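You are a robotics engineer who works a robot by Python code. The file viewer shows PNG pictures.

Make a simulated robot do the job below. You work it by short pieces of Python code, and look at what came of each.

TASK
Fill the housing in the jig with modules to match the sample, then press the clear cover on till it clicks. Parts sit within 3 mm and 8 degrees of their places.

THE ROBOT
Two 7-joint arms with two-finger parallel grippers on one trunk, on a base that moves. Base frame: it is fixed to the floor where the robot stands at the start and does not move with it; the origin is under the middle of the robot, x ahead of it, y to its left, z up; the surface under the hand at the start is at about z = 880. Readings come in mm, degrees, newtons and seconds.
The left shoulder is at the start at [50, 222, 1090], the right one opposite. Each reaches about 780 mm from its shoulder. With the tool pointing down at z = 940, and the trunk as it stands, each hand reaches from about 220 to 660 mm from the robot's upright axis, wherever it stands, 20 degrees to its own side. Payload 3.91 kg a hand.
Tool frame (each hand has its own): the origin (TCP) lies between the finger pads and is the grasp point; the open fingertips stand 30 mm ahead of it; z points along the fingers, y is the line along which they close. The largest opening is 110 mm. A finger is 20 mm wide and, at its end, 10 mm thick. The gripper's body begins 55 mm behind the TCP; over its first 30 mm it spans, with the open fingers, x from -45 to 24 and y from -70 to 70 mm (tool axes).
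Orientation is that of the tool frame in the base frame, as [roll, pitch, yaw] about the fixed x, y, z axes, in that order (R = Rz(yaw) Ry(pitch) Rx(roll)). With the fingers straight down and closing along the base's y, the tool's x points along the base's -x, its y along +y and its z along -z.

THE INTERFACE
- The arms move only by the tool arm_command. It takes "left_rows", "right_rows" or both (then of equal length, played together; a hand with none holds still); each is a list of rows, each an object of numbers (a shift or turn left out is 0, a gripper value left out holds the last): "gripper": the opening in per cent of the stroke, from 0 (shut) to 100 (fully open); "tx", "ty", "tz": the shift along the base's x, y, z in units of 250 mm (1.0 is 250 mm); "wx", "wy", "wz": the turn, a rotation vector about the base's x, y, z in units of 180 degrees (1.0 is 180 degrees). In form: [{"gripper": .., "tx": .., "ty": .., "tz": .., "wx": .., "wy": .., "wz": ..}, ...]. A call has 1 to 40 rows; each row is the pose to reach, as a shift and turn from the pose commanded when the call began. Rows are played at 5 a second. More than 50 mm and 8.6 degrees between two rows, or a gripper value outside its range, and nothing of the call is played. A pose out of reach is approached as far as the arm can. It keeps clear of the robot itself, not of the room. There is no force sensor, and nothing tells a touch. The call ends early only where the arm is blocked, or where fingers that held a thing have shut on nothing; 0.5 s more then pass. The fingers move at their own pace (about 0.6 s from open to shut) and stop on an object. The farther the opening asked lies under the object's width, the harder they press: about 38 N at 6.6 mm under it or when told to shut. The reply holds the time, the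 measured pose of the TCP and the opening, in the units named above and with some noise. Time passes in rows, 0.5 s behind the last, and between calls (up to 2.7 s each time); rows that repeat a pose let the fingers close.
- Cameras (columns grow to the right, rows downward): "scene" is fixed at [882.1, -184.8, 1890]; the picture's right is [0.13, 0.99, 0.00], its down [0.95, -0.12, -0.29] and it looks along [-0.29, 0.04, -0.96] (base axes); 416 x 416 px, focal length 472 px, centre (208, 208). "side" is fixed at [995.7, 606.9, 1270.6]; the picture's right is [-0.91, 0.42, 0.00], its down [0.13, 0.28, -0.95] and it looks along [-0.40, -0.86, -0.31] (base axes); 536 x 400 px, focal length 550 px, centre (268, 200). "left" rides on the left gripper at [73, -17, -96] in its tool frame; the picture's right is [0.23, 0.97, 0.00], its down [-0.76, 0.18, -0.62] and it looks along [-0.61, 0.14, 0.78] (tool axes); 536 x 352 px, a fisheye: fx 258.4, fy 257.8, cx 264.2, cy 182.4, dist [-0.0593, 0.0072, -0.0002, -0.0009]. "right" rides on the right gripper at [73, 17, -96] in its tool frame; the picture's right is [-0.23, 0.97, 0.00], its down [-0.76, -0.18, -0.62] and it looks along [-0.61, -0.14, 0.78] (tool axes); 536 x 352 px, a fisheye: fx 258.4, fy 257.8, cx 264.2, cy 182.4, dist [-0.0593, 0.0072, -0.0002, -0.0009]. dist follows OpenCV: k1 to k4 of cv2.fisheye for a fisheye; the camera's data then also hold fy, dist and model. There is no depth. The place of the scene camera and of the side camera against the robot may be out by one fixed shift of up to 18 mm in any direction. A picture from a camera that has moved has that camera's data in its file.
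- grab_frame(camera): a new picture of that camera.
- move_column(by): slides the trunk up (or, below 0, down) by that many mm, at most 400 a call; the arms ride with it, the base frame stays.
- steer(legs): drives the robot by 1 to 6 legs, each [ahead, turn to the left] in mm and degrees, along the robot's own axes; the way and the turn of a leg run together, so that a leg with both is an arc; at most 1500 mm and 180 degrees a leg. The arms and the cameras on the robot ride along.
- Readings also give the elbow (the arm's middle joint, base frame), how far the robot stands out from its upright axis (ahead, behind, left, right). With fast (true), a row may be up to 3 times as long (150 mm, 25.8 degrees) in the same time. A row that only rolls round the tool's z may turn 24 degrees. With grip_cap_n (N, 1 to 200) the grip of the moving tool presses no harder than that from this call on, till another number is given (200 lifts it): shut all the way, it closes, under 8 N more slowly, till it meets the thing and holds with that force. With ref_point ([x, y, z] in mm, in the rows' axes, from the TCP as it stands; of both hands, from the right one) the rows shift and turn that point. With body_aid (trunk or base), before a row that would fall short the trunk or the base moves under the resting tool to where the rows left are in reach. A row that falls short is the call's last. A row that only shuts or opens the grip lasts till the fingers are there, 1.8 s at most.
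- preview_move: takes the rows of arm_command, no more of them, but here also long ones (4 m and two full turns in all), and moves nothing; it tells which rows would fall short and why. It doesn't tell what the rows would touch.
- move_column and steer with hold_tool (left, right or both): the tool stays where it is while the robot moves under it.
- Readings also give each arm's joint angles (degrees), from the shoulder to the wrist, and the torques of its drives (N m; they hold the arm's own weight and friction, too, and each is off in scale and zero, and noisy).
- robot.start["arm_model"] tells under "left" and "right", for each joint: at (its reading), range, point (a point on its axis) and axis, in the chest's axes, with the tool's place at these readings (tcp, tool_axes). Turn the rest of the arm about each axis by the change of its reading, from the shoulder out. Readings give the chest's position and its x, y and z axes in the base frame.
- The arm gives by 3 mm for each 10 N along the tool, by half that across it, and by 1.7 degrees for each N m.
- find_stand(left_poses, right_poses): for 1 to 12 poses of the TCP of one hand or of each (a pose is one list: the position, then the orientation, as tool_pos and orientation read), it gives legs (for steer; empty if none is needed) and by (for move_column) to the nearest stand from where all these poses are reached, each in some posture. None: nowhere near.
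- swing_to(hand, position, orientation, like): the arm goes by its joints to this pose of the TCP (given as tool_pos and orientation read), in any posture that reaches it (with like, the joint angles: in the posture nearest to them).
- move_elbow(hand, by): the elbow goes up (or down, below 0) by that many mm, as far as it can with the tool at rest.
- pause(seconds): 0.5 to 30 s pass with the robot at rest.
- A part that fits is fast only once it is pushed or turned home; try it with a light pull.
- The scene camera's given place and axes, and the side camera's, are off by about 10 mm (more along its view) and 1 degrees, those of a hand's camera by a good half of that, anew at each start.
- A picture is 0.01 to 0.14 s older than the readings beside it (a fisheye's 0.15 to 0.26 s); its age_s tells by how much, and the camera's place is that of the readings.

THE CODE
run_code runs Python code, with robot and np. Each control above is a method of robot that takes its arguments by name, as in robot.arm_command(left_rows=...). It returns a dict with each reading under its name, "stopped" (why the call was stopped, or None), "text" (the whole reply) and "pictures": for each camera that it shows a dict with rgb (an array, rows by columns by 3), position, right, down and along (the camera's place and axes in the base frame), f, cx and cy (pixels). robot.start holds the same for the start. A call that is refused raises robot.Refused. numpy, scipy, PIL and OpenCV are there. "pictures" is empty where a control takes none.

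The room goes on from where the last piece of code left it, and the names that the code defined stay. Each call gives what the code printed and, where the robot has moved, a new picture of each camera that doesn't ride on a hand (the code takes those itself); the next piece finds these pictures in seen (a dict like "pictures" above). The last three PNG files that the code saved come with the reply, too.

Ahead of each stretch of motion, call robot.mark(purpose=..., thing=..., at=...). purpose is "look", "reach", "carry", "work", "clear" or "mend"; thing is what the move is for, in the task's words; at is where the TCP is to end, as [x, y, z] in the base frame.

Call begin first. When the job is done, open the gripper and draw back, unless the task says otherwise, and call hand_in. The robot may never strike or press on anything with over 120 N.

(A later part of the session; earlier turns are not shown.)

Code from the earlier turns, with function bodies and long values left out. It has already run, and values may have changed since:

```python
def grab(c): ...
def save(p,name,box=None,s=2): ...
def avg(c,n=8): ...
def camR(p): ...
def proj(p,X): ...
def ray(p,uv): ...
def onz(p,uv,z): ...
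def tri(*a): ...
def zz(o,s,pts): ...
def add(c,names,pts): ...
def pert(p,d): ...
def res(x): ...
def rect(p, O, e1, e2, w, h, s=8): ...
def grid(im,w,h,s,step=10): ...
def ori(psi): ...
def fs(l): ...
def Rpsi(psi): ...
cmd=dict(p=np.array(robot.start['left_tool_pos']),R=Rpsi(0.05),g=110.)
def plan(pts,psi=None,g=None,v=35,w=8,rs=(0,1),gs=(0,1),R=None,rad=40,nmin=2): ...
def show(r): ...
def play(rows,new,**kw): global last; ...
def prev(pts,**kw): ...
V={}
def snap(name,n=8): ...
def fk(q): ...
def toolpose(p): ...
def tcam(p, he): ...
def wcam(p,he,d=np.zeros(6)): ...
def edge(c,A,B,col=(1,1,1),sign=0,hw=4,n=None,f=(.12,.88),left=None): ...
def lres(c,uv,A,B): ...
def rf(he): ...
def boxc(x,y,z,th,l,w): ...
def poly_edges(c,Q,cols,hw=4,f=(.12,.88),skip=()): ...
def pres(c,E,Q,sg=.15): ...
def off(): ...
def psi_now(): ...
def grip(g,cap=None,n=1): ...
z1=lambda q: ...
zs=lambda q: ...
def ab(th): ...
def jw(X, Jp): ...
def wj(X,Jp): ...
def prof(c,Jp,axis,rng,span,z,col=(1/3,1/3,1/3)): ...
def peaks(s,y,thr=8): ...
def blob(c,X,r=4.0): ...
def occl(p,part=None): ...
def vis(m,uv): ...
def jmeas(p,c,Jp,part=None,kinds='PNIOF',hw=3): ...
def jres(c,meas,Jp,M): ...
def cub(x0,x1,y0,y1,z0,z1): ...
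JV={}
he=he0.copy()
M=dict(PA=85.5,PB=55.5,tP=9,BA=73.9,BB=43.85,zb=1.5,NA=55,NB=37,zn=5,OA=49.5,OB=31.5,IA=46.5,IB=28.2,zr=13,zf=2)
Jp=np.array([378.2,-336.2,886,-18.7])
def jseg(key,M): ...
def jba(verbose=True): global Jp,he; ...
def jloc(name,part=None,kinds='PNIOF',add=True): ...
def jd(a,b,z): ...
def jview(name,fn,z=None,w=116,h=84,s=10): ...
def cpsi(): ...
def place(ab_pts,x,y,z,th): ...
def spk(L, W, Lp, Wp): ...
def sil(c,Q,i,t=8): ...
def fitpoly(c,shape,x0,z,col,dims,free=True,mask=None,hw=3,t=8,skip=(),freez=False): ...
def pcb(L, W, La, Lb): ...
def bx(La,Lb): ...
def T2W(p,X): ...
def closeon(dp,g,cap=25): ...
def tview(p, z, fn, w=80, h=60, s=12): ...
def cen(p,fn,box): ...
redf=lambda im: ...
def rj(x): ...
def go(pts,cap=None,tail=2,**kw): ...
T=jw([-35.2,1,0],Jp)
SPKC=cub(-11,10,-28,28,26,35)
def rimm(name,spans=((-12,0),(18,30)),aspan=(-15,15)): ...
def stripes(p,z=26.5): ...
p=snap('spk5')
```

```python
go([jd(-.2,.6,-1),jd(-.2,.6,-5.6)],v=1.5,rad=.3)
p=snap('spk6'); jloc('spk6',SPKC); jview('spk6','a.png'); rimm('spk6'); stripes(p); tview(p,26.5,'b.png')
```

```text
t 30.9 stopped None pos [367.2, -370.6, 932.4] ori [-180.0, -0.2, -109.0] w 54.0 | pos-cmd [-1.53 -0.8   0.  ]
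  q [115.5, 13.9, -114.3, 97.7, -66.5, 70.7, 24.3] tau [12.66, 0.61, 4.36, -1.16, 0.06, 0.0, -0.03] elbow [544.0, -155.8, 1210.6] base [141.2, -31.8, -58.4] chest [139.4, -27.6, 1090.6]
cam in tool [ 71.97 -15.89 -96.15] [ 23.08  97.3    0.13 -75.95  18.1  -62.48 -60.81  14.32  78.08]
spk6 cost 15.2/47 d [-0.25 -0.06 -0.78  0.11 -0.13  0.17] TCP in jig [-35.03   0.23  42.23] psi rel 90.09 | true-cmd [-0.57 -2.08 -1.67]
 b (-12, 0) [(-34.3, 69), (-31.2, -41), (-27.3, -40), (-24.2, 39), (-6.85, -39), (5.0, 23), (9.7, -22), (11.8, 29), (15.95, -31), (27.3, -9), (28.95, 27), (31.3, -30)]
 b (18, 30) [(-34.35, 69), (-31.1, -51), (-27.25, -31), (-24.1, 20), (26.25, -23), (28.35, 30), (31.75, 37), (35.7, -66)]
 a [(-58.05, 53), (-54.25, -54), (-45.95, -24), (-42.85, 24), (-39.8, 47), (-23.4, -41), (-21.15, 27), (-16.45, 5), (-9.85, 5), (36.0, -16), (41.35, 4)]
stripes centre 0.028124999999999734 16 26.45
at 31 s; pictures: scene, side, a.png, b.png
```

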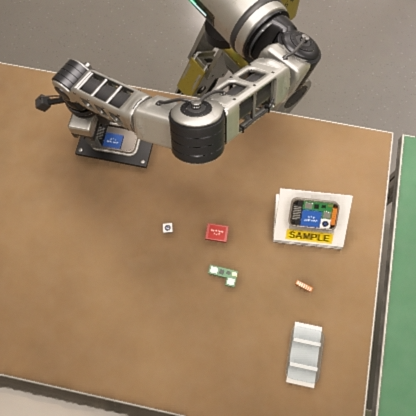

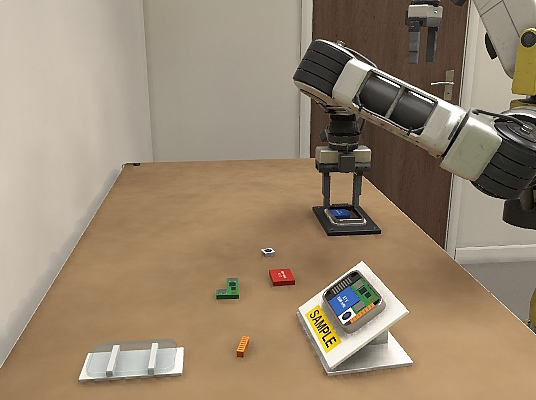

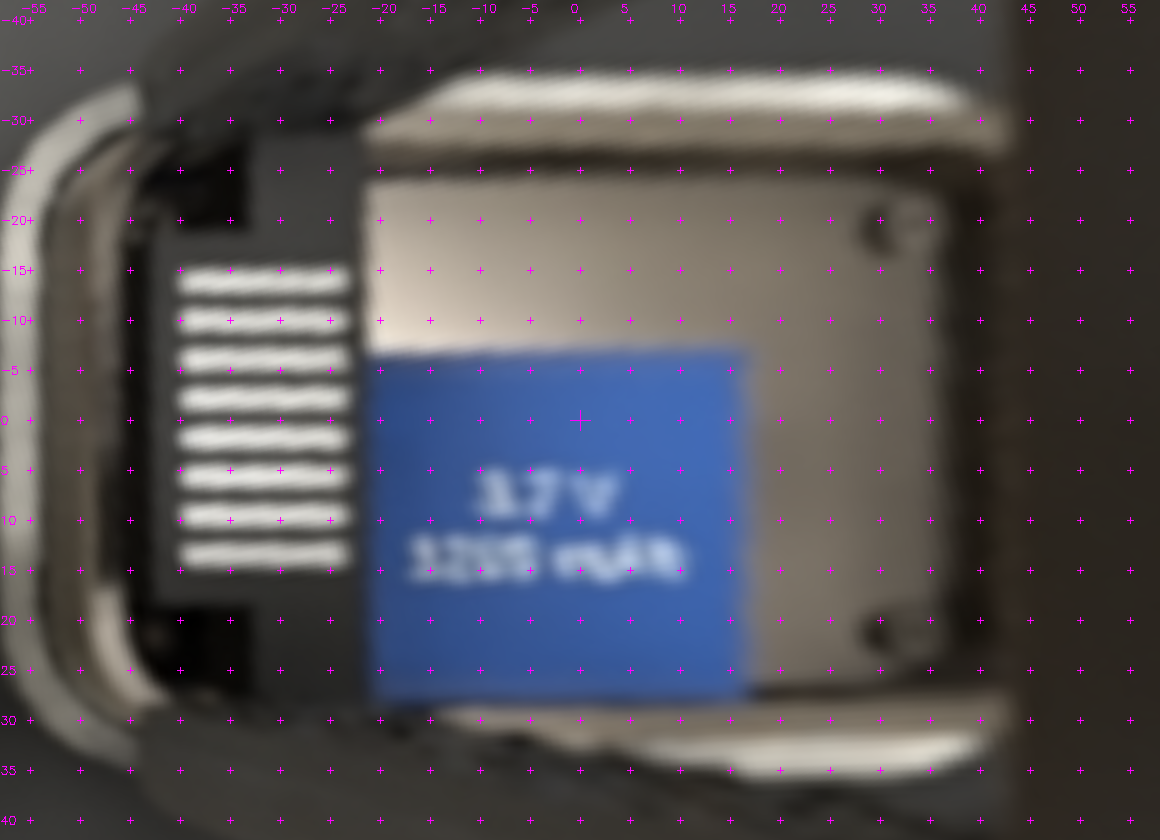

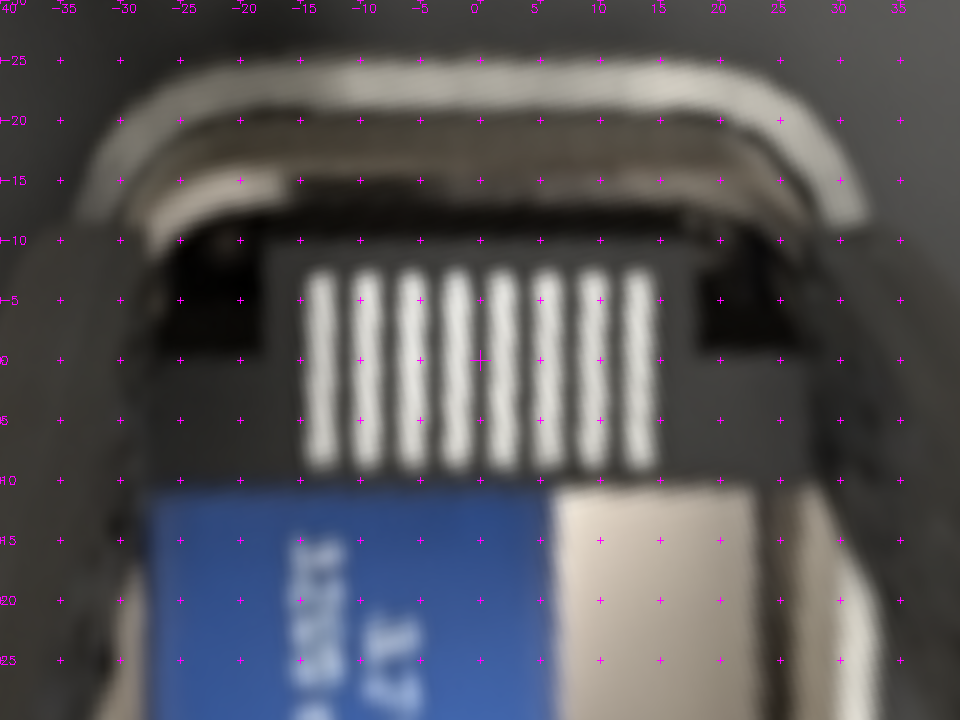

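```python
go([jd(-.8,0,-.6)],v=1.5,tail=1)
grip(59,n=2)
p=snap('spk7'); jloc('spk7',None); jview('spk7','a.png'); rimm('spk7'); stripes(p)
```

```text
t 31.6 stopped None pos [367.2, -370.6, 932.4] ori [-180.0, -0.2, -109.0] w 54.0 | pos-cmd [-1.27 -0.04  0.6 ]
  q [115.5, 14.0, -114.3, 97.7, -66.5, 70.7, 24.3] tau [12.55, 0.57, 4.11, -1.21, -0.01, 0.04, -0.01] elbow [544.0, -155.8, 1210.6] base [141.2, -31.8, -58.4] chest [139.4, -27.6, 1090.6]
t 32.6 stopped None pos [367.0, -371.1, 932.3] ori [-180.0, -0.2, -109.0] w 58.9 | pos-cmd [-1.47 -0.54  0.5 ]
  q [115.4, 13.9, -114.3, 97.5, -66.5, 70.7, 24.2] tau [12.55, 0.78, 4.0, -0.93, 0.15, -0.06, -0.05] elbow [541.0, -157.9, 1209.1] base [141.2, -31.8, -58.4] chest [139.4, -27.5, 1090.6]
cam in tool [ 73.   -17.19 -95.75] [ 22.83  97.36   0.23 -75.99  17.97 -62.47 -60.86  14.09  78.08]
spk7 cost 35.5/56 d [-0.9   0.53 -0.58  0.2  -0.15  0.26] TCP in jig [-35.7    0.19  42.12] psi rel 90.10 | true-cmd [-0.44 -2.12 -1.18]
 b (-12, 0) [(-34.3, 64), (-31.25, -38), (-27.3, -42), (-24.25, 39), (-6.85, -38), (5.0, 22), (6.7, -6), (9.7, -19), (11.9, 31), (15.85, -32), (27.3, -9), (28.95, 31), (31.2, -12), (35.1, -31)]
 b (18, 30) [(-34.4, 70), (-31.1, -52), (-27.3, -33), (-24.2, 20), (26.25, -22), (28.3, 31), (31.7, 38), (35.6, -65)]
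 a [(-58.15, 51), (-54.5, -53), (-49.3, 61), (-46.3, -71), (-43.5, 46), (-28.0, -43), (-24.25, 25), (-16.95, 5), (-10.1, 5), (-0.4, 4), (2.0, -4), (35.7, -16), (40.8, 5)]
stripes centre -0.5500000000000003 16 25.2
at 33 s; pictures: scene, side, a.png
```

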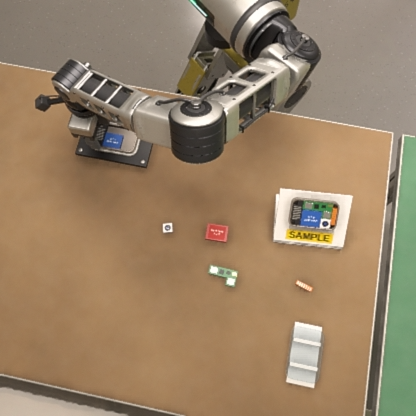

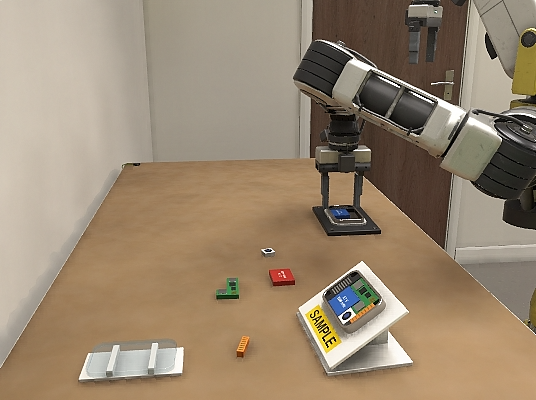

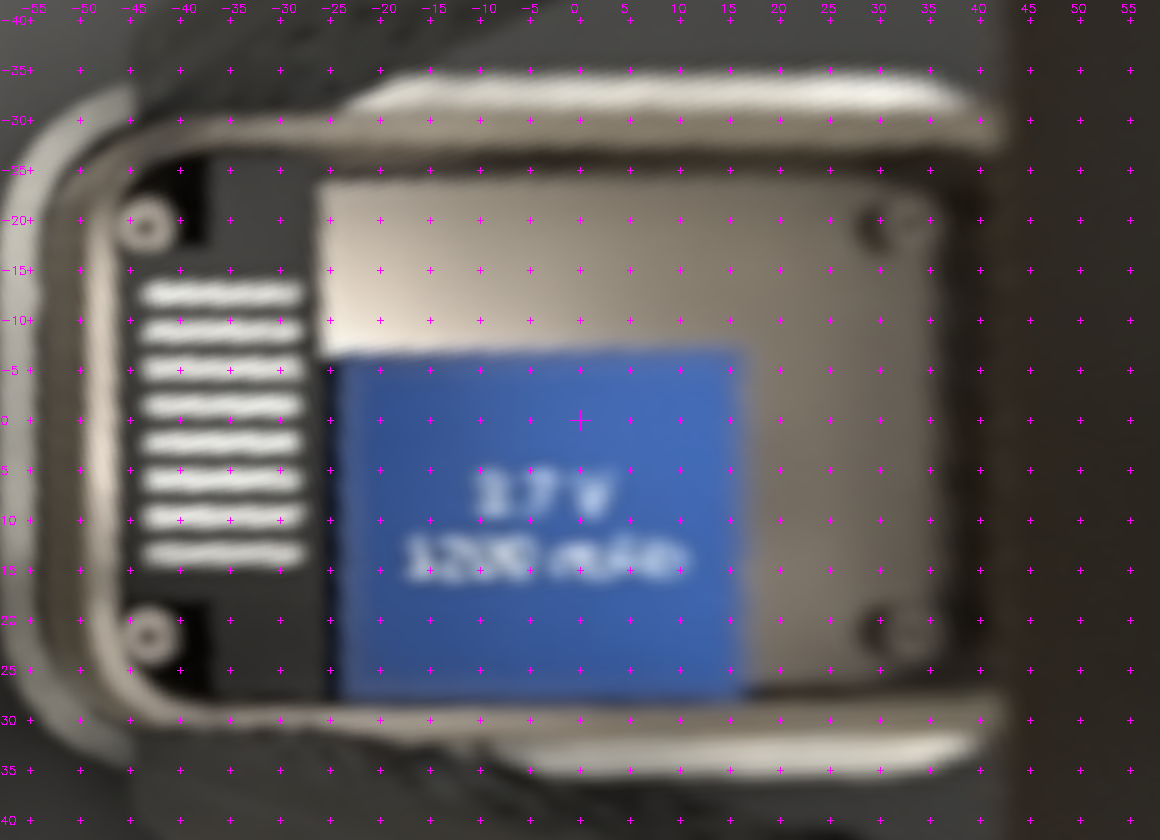

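```python
c=wcam(V['spk3'],he); c0=jw([12,34,0],[680,-135,887,-19]); GR=(-1,.5,0)
xp=fitpoly(c,pcb,[c0[0],c0[1],-21.4],887,GR,[61.5,19.5,20,16],hw=5,free=False)
tg=jw([-3,0,0],[xp[0],xp[1],0,xp[2]])+[1.7,0,0]
robot.mark(purpose='reach',thing='green board module',at=[float(tg[0]),float(tg[1]),913.5])
go([jd(0,0,48),tg+[0,0,978],tg+[0,0,932]],psi=xp[2]+90-cpsi(),g=34,gs=(.15,.7),v=40,rad=30)
p=snap('pcb1'); c=wcam(p,he); print(p['tp'][0])
xp=fitpoly(c,pcb,xp[:3],887,GR,[61.5,19.5,20,16],hw=6,mask=occl(p))
save(p,'a.png',(150,70,380,230),5)
save(grid(rect(c,[xp[0],xp[1],887],*ab(xp[2]),90,70,10),90,70,10,5),'b.png',s=1)
```

```text
fit [ 716.26 -131.49  -21.23   61.5    19.5    20.     16.    887.  ] rms 0.76 [5, 10, 3, 7, 2, 3]
t 36.1 stopped None pos [716.5, -134.0, 932.7] ori [-180.0, -0.1, -111.1] w 33.6 | pos-cmd [-0.38  0.29  0.7 ]
  q [125.3, 80.5, -123.7, 101.2, -84.4, 90.1, -33.3] tau [8.25, -6.63, 5.37, 0.36, 0.14, 0.01, 0.01] elbow [635.6, 142.4, 1120.2] base [141.2, -31.8, -58.4] chest [139.4, -27.7, 1090.4]
cam in tool [ 73.46 -16.17 -96.77] [ 22.65  97.4    0.24 -76.16  17.86 -62.3  -60.72  13.93  78.23]
[ 716.23 -133.89  932.03]
fit [ 716.15 -132.25  -21.11   61.     18.64   19.85   16.    887.  ] rms 0.30 [5, 12, 4, 8, 1, 0]
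at 36 s; pictures: scene, side, a.png, b.png
```

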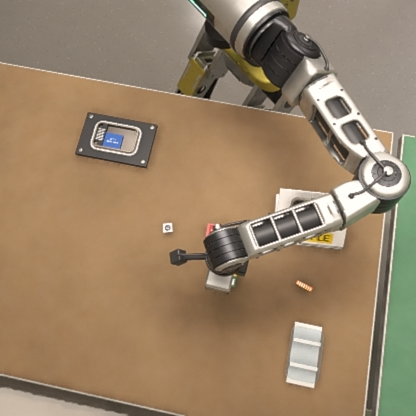

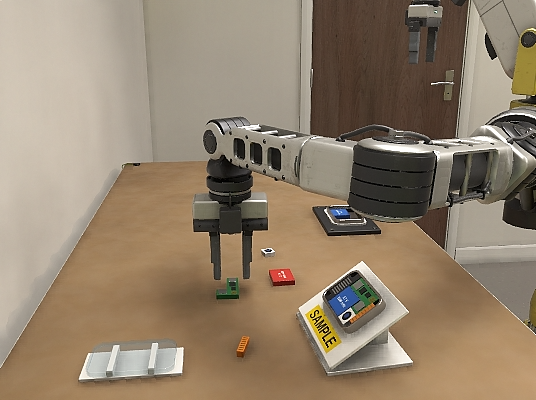

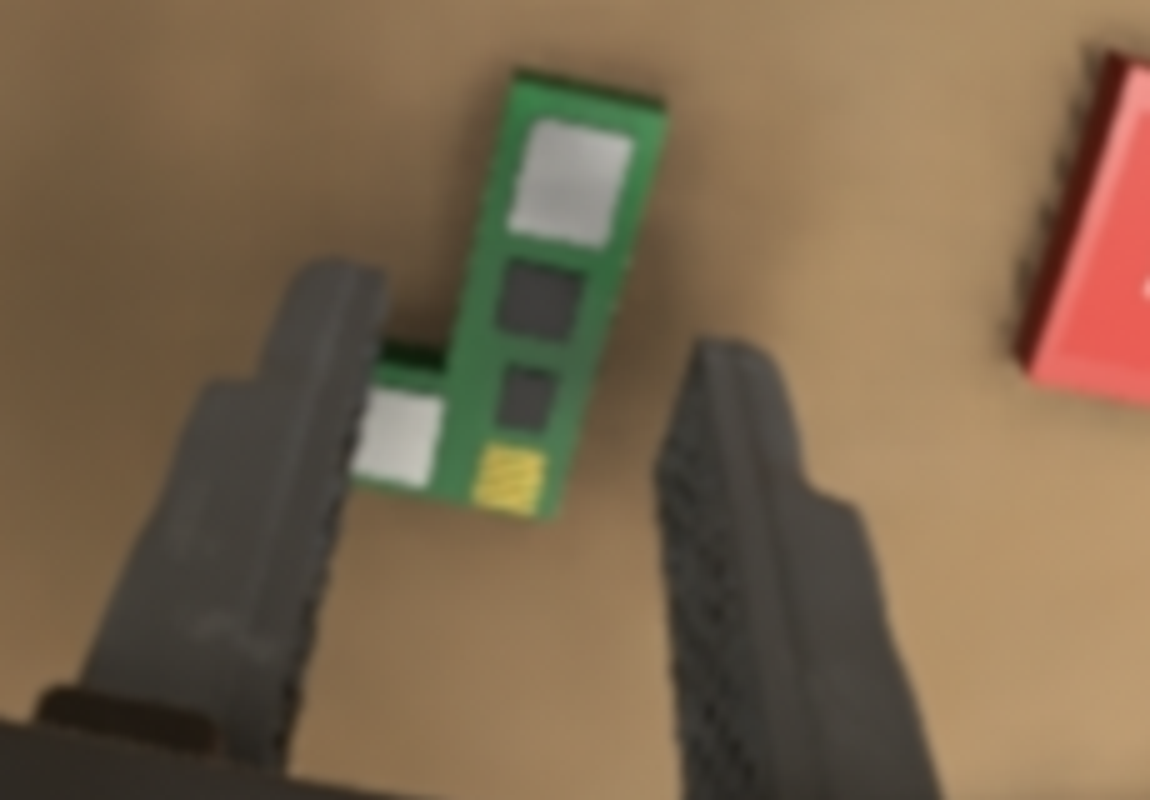

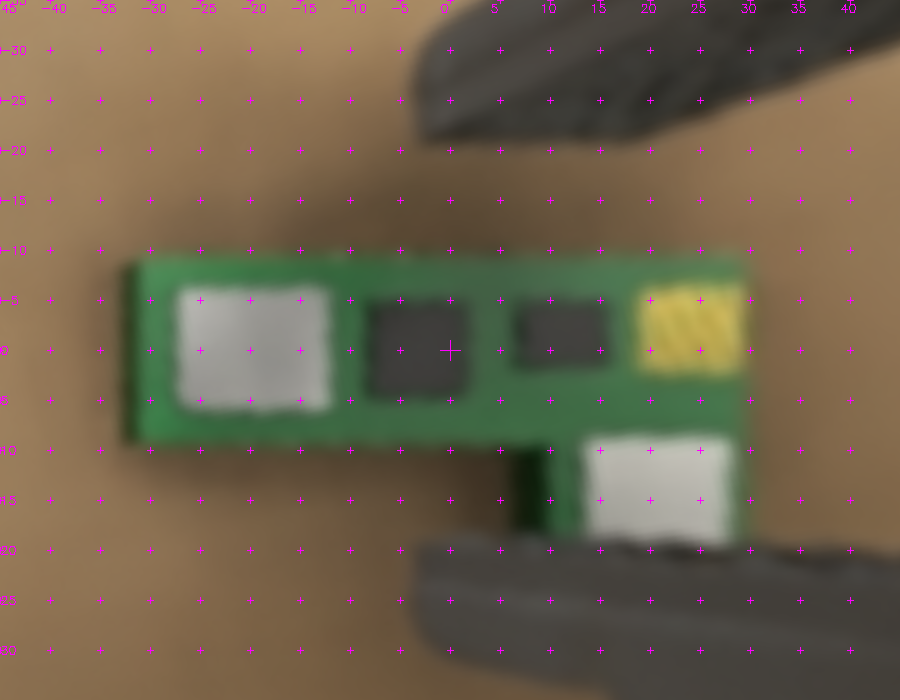

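```python
o=p['tp'][0]-cmd['p']; o[2]=0
tg=jw([-3.7,0,0],[xp[0],xp[1],913.4,xp[2]])-o
go([tg+[0,0,10],tg],g=28,v=10,tail=2)
p=snap('pcb2'); tview(p,26.5,'a.png',70,90,10)
closeon([0,0,0],8,25)
p=snap('pcb3'); tview(p,26.5,'b.png',70,90,10)
D=avg('side',6); save(D,'c.png',(195,245,265,310),12)
```

```text
t 37.0 stopped None pos [714.2, -136.1, 914.3] ori [-180.0, -0.1, -111.1] w 28.0 | pos-cmd [-1.26  0.01  0.9 ]
  q [122.8, 80.1, -124.4, 101.5, -85.2, 86.9, -32.8] tau [7.87, -5.14, 5.33, 0.41, 0.04, 0.07, -0.08] elbow [637.8, 140.0, 1116.5] base [141.2, -31.8, -58.4] chest [139.4, -27.6, 1090.4]
cam in tool [ 73.35 -16.45 -96.37] [ 22.52  97.43   0.19 -76.12  17.71 -62.39 -60.82  13.9   78.15]
t 37.9 stopped None pos [714.2, -136.1, 914.3] ori [-180.0, -0.1, -111.1] w 18.0 | pos-cmd [-1.26  0.01  0.9 ]
  q [122.8, 80.2, -124.4, 101.5, -85.2, 86.9, -32.8] tau [7.82, -6.0, 5.75, 0.02, 0.08, 0.04, -0.04] elbow [637.8, 140.0, 1116.5] base [141.2, -31.8, -58.4] chest [139.5, -27.6, 1090.4]
cam in tool [ 73.26 -16.41 -96.37] [ 22.51  97.43   0.2  -76.13  17.72 -62.37 -60.8   13.89  78.17]
at 38 s; pictures: scene, side, a.png, b.png, c.png
```

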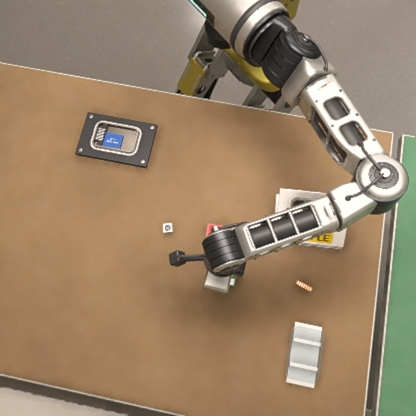

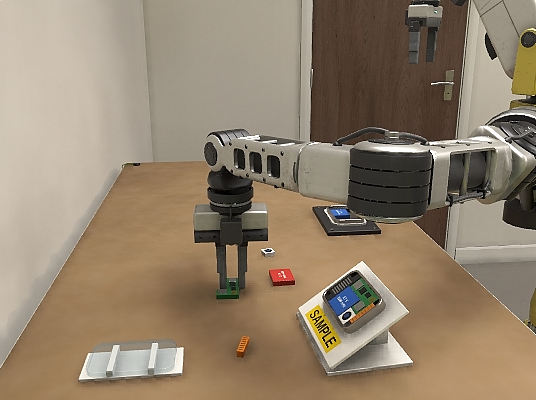

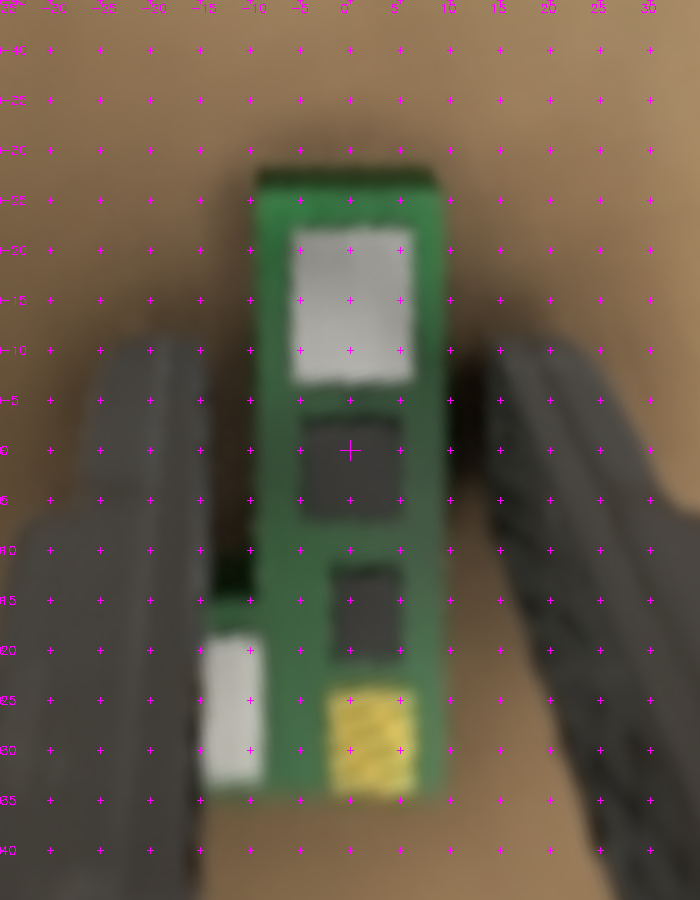

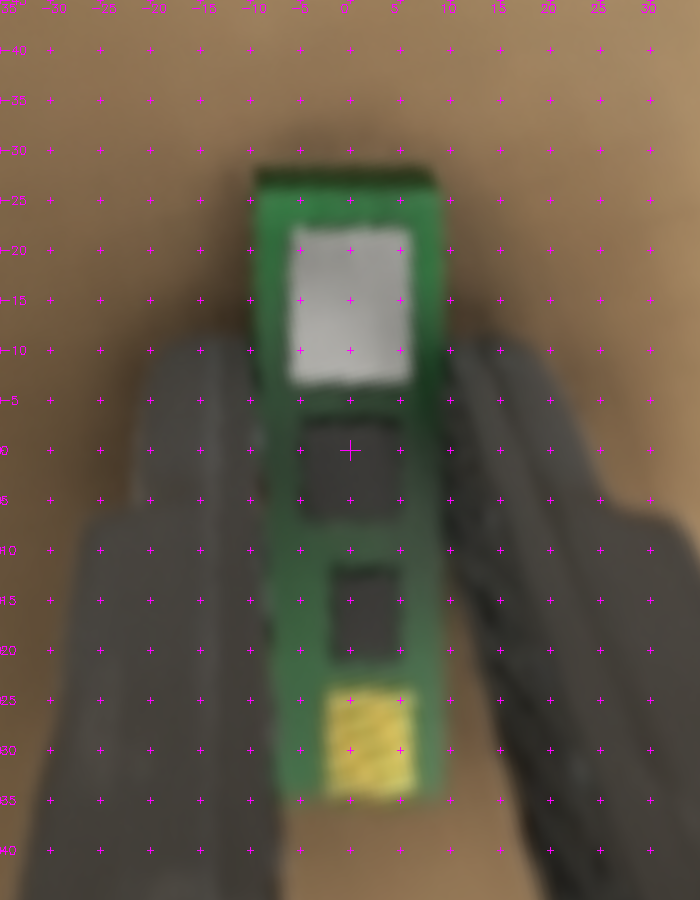

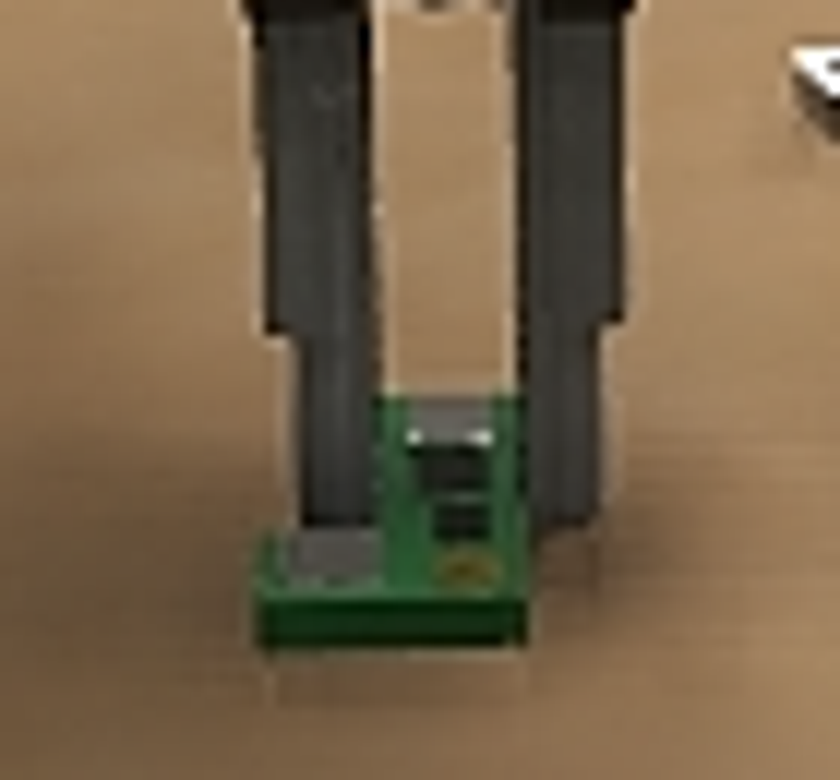

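```python
OFFJ=np.array([-.8,-1.9,-1.9])   # true - commanded at the jig
T=jw(np.array([3.2,-17.2,49.5])-OFFJ,Jp)
robot.mark(purpose='carry',thing='green board module',at=[float(T[0]),float(T[1]),931])
go([jd(0,0,55),T+[0,0,34],T],psi=Jp[3]+90-.15-cpsi(),v=40,rad=28,rs=(.1,.9))
p=snap('pcb4'); PCBC=np.r_[cub(-36,27,-10,10,26,35),cub(-36,-15,-26,0,26,35)]
jloc('pcb4',PCBC); jview('pcb4','a.png'); tview(p,27,'b.png',70,90,10); rimm('pcb4',((-35,-30),(-21,-16),(20,30)),(0,4))
```

```text
t 41.4 stopped None pos [363.3, -326.6, 939.5] ori [179.7, 0.1, -108.9] w 18.0 | pos-cmd [-1.15  1.12 -0.4 ]
  q [116.0, 20.3, -110.2, 108.8, -69.3, 72.9, 30.9] tau [12.81, 0.59, 5.03, -0.59, 0.04, 0.02, -0.01] elbow [562.9, -134.3, 1206.8] base [141.2, -31.8, -58.4] chest [140.9, -27.5, 1089.5]
cam in tool [ 73.05 -17.47 -97.92] [ 22.48  97.44   0.15 -76.28  17.69 -62.19 -60.63  13.86  78.31]
pcb4 cost 18.4/58 d [-0.95  0.28  0.5   0.12 -0.12  0.18] TCP in jig [  4.8  -17.34  51.35] psi rel 90.02 | true-cmd [ 0.8  -2.04 -0.05]
 b (-35, -30) [(-35.0, 67), (-31.6, -41), (-30.1, 38), (-27.5, -77), (-25.75, 7), (-13.6, 103), (-11.4, -102), (-9.8, 100), (-7.65, -102), (-6.1, 91), (-3.95, -93), (-2.4, 75), (-0.3, -80), (1.35, 55), (3.4, -57), (5.05, 56), (7.1, -52), (8.7, 75), (10.8, -71), (12.4, 86), (14.6, -86), (27.1, -14), (28.75, 48), (32.3, 36), (34.8, -71)]
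 b (-21, -16) [(-34.95, 53), (-31.3, -48), (-27.8, -15), (-8.25, -6), (-6.75, 19), (11.8, 12), (14.7, 7), (16.1, -10), (27.7, -14), (29.35, 27), (32.35, 33), (34.8, -61)]
 b (20, 30) [(-30.75, 38), (-28.7, -20), (-16.45, 9), (-9.6, -27), (11.15, 45), (25.2, -34), (28.95, 17), (31.9, 26), (34.85, -49)]
 a [(-55.85, 65), (-52.1, -59), (-50.45, 10), (-46.7, -35), (-45.3, 9), (-43.35, 43), (-39.65, -8), (-35.5, -9), (-31.45, -6), (-27.9, -24), (-25.6, -9), (-23.95, 28), (0.65, 4)]
at 41 s; pictures: scene, side, a.png, b.png
```

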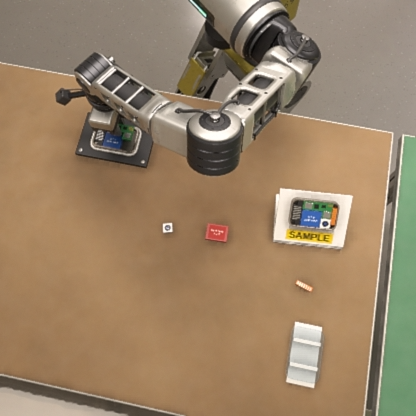

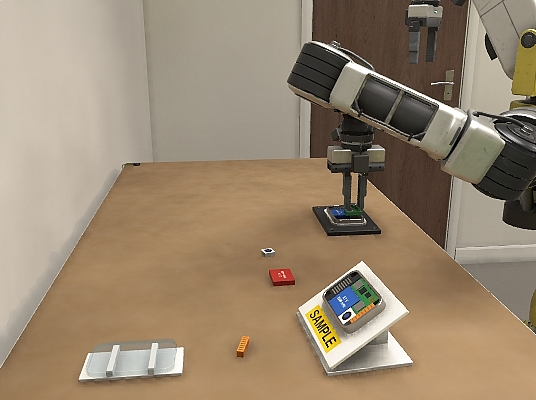

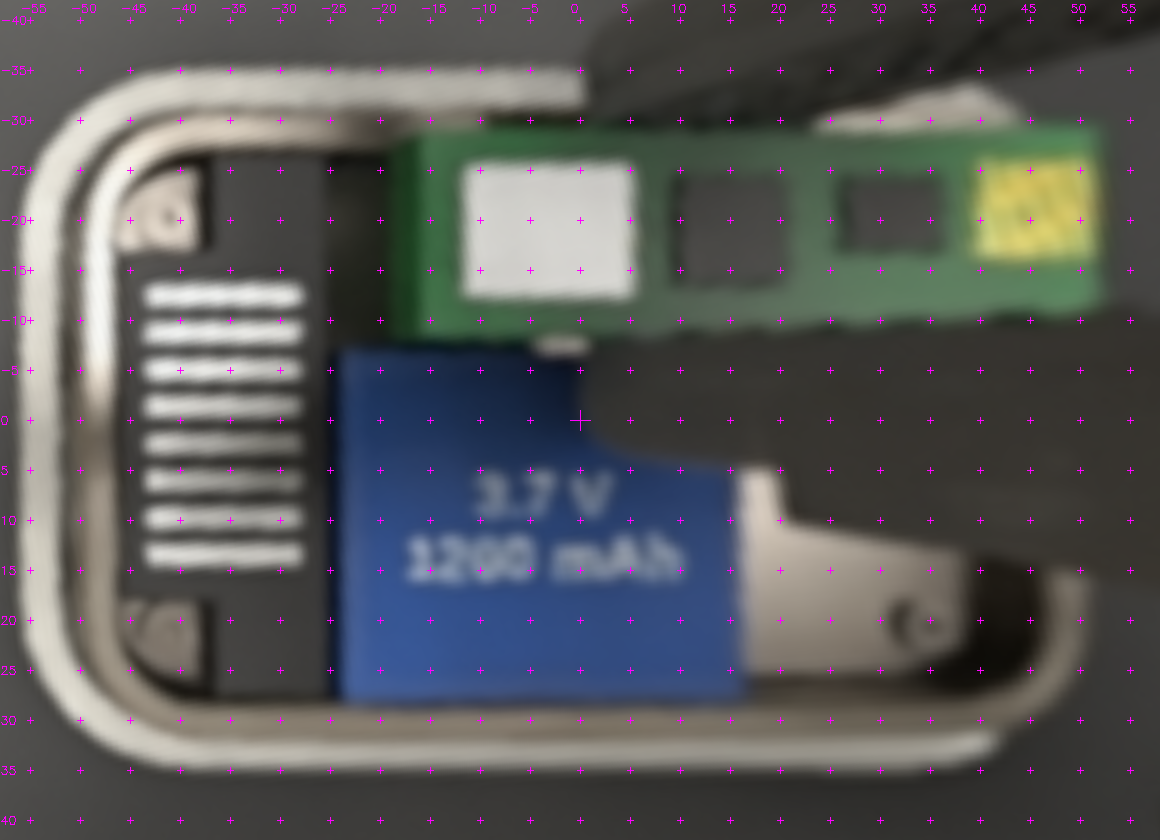

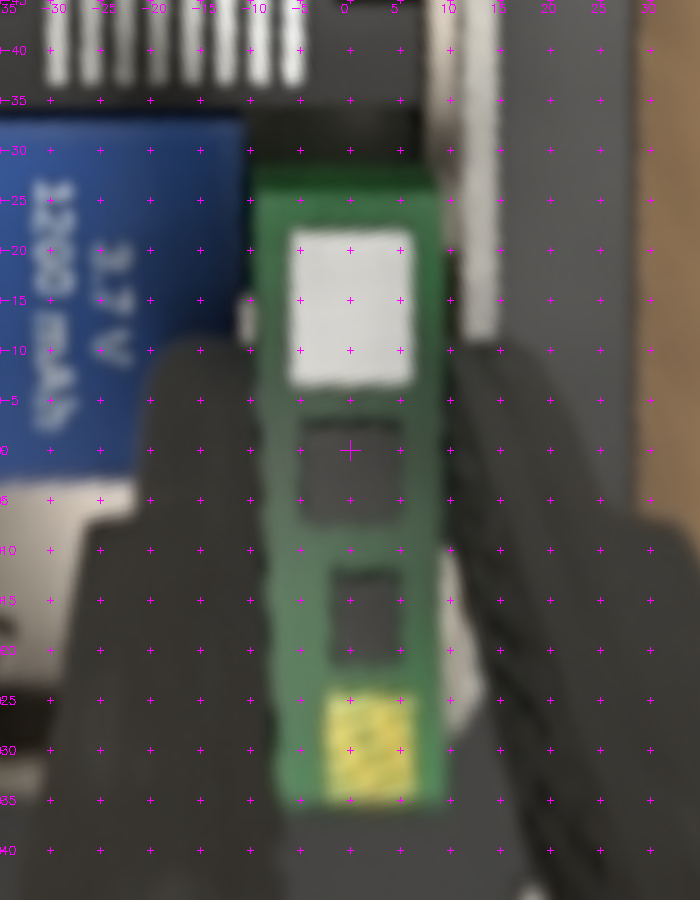

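```python
go([jd(-1.6,.15,-3.3)],v=3)
p=snap('pcb5'); tj,ps=jloc('pcb5',PCBC)
if abs(tj[1]+17.2)<.45 and 2.6<tj[0]<4.2:
    go([jd(0,-17.2-tj[1],42.0-tj[2])],v=2)
    p=snap('pcb6'); tj,ps=jloc('pcb6',PCBC); jview('pcb6','a.png'); tview(p,27,'b.png',70,90,10)
```

```text
t 42.4 stopped None pos [362.0, -328.7, 936.3] ori [179.7, 0.1, -109.0] w 18.0 | pos-cmd [-2.08  0.58 -0.3 ]
  q [115.5, 19.9, -110.5, 108.4, -69.7, 72.6, 30.8] tau [11.88, 0.22, 4.25, -1.5, -0.03, 0.01, -0.03] elbow [562.9, -135.5, 1204.8] base [141.2, -31.8, -58.4] chest [140.9, -27.5, 1089.5]
cam in tool [ 71.78 -18.13 -97.12] [ 22.82  97.36   0.18 -76.25  17.99 -62.15 -60.54  14.05  78.34]
pcb5 cost 16.7/57 d [-0.18 -0.03  0.12  0.07 -0.14  0.14] TCP in jig [  2.94 -16.85  47.36] psi rel 89.98 | true-cmd [ 0.54 -1.7  -0.74]
t 44.1 stopped None pos [362.8, -331.4, 932.4] ori [179.7, 0.1, -108.9] w 18.0 | pos-cmd [-0.95 -2.23  1.16]
  q [114.9, 19.6, -110.9, 108.2, -70.4, 72.1, 31.0] tau [11.6, -0.2, 4.79, -0.91, 0.2, -0.11, -0.04] elbow [566.7, -138.2, 1200.7] base [141.2, -31.8, -58.4] chest [140.9, -27.4, 1089.6]
cam in tool [ 70.19 -15.34 -96.5 ] [ 22.74  97.38  -0.02 -76.32  17.81 -62.11 -60.48  14.14  78.37]
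pcb6 cost 28.8/57 d [-0.13  0.34 -1.02  0.07 -0.15  0.04] TCP in jig [  1.75 -16.76  42.  ] psi rel 89.96 | true-cmd [-0.65 -1.26 -0.74]
at 44 s; pictures: scene, side, a.png, b.png
```

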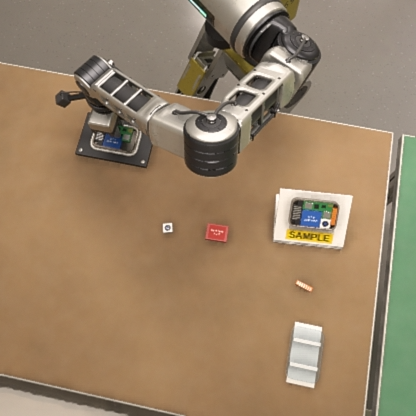

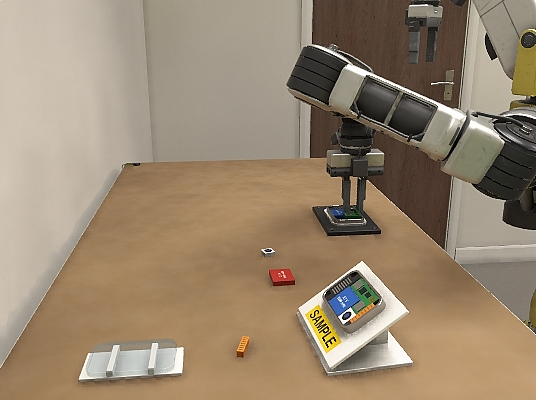

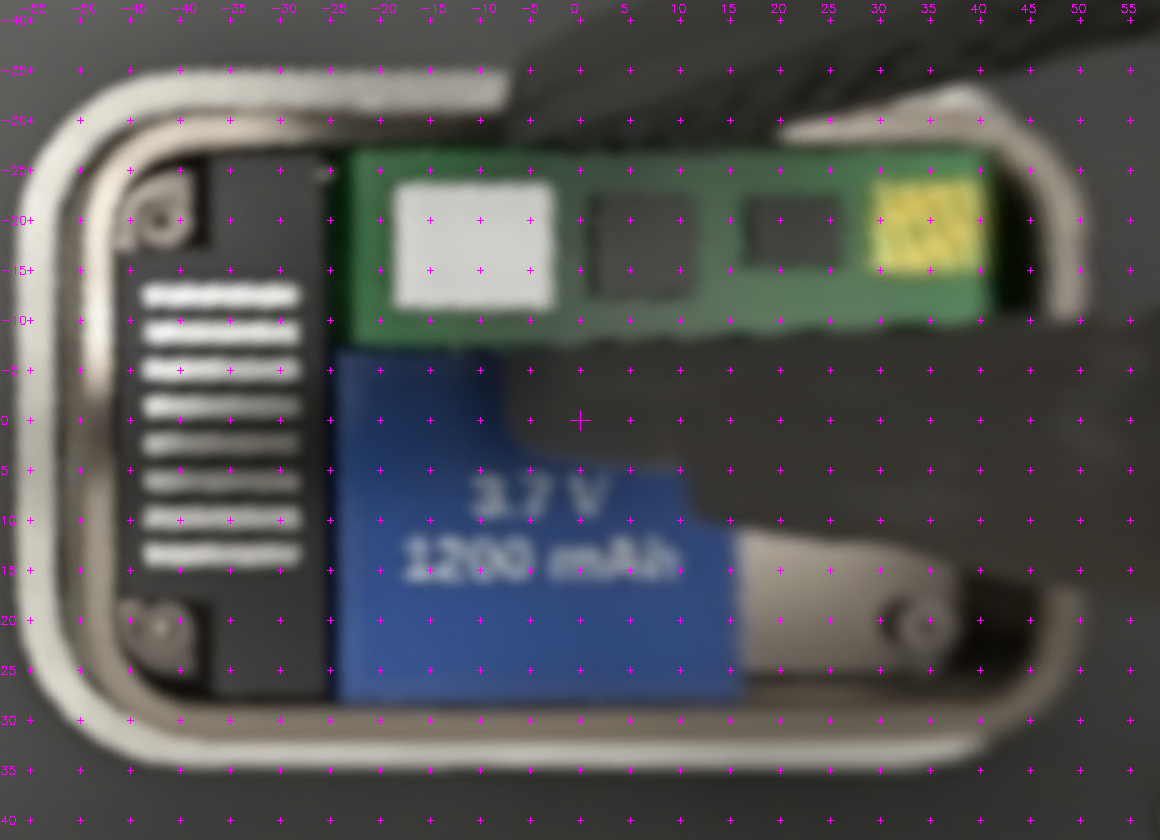

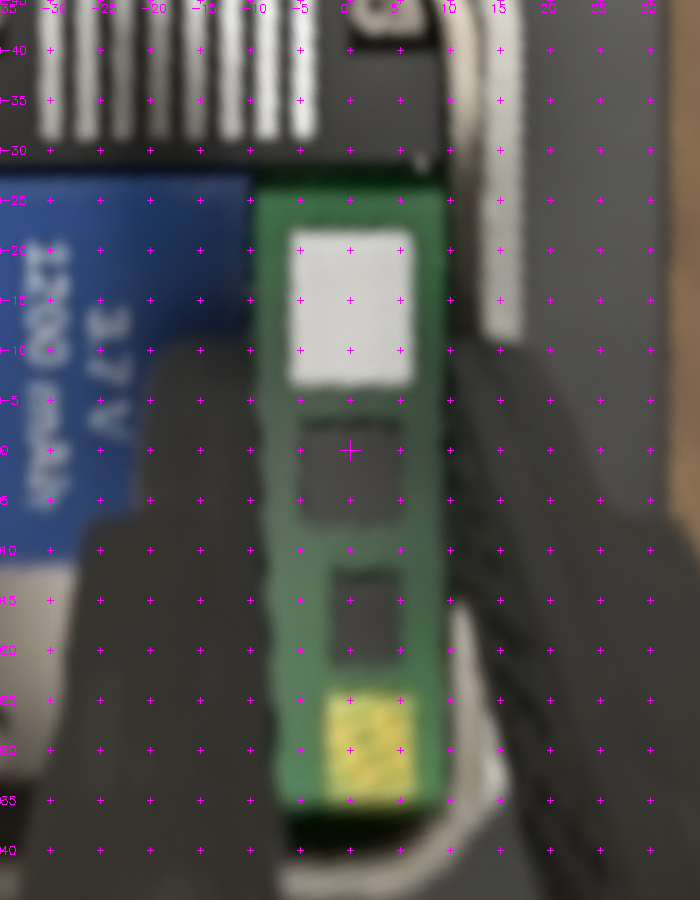

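```python
go([jd(-.6,-1.4,-.3)],v=1.5)
p=snap('pcb7'); tj,ps=jloc('pcb7',PCBC,add=False); jview('pcb7','a.png')
```

```text
t 45.0 stopped None pos [361.4, -329.1, 932.4] ori [179.7, 0.1, -108.9] w 18.0 | pos-cmd [-0.83  0.19  1.46]
  q [114.9, 19.5, -110.9, 108.2, -70.4, 72.1, 31.2] tau [11.45, -1.0, 4.39, -0.67, 0.26, -0.23, -0.02] elbow [562.2, -138.3, 1201.5] base [141.2, -31.8, -58.4] chest [140.9, -27.4, 1089.5]
cam in tool [ 72.4  -15.99 -96.81] [ 22.7   97.39   0.23 -76.22  17.91 -62.2  -60.62  13.94  78.3 ]
pcb7 cost 46.5/63 d [ 0.04 -0.74 -1.36 -0.01 -0.54  0.1 ] TCP in jig [  1.5  -17.86  41.85] psi rel 90.01 | true-cmd [-0.3  -0.97 -0.59]
at 45 s; pictures: scene, side, a.png
```

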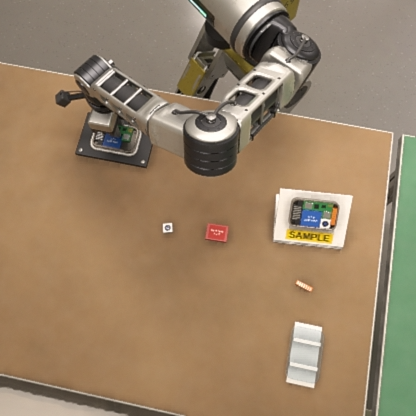

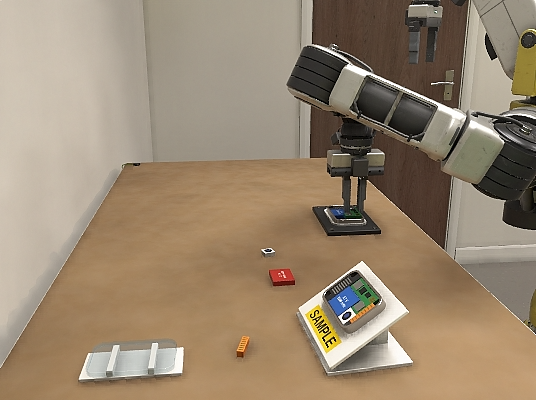

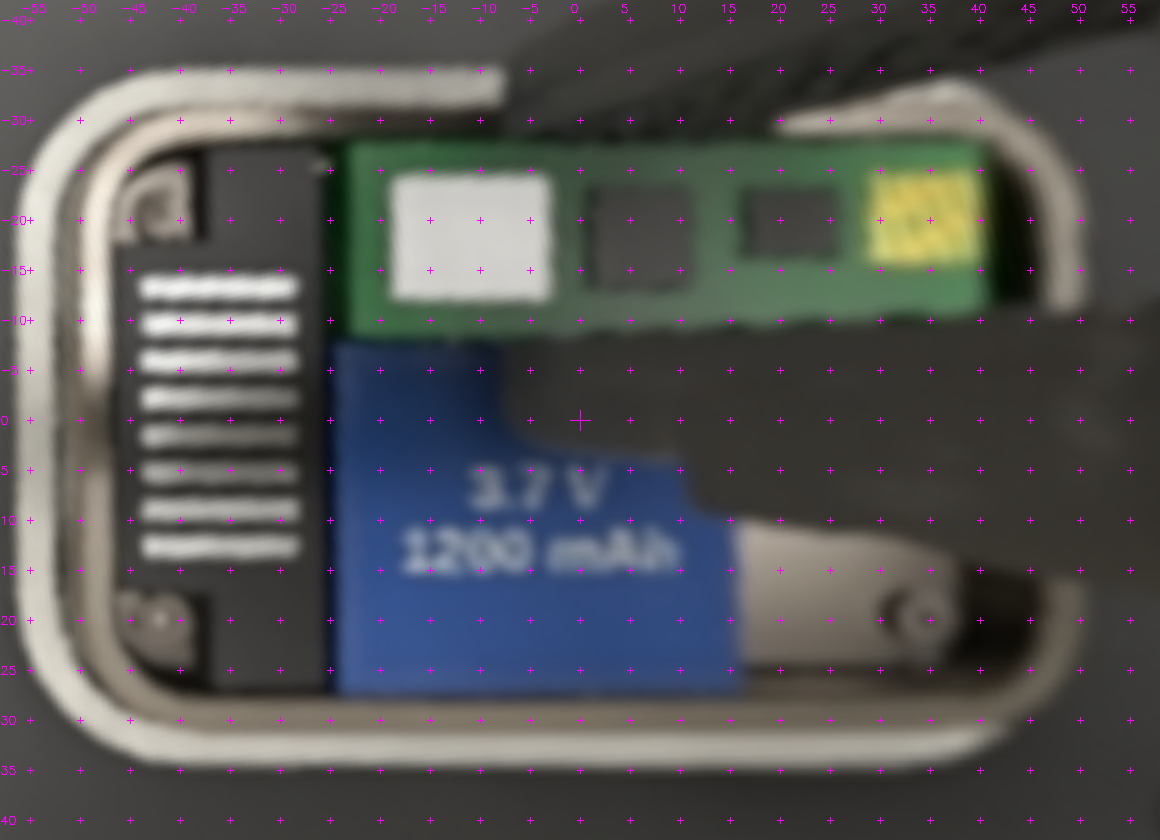

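```python
grip(24,n=2)
p=snap('pcb8'); tj,ps=jloc('pcb8',None,kinds='PN',add=False); jview('pcb8','a.png',z=9.8)
R_=avg('right',6); save(R_,'b.png',(385,0,485,105),9)
```

```text
t 46.2 stopped None pos [361.3, -329.8, 931.0] ori [179.7, 0.1, -109.0] w 23.7 | pos-cmd [-0.93 -0.51  0.06]
  q [114.8, 19.3, -110.9, 108.3, -70.5, 71.9, 31.4] tau [11.97, 1.1, 4.86, -1.38, 0.05, 0.12, -0.1] elbow [562.2, -138.3, 1201.5] base [141.1, -31.8, -58.4] chest [140.8, -27.5, 1089.5]
cam in tool [ 73.27 -14.42 -96.5 ] [ 22.87  97.35   0.16 -76.36  18.04 -62.   -60.38  14.05  78.46]
pcb8 cost 5.6/48 d [ 0.22  0.48 -0.47  0.07 -0.08  0.12] TCP in jig [  1.44 -18.81  41.09] psi rel 89.97 | true-cmd [-0.36 -1.92 -1.35]
at 46 s; pictures: scene, side, a.png, b.png
```

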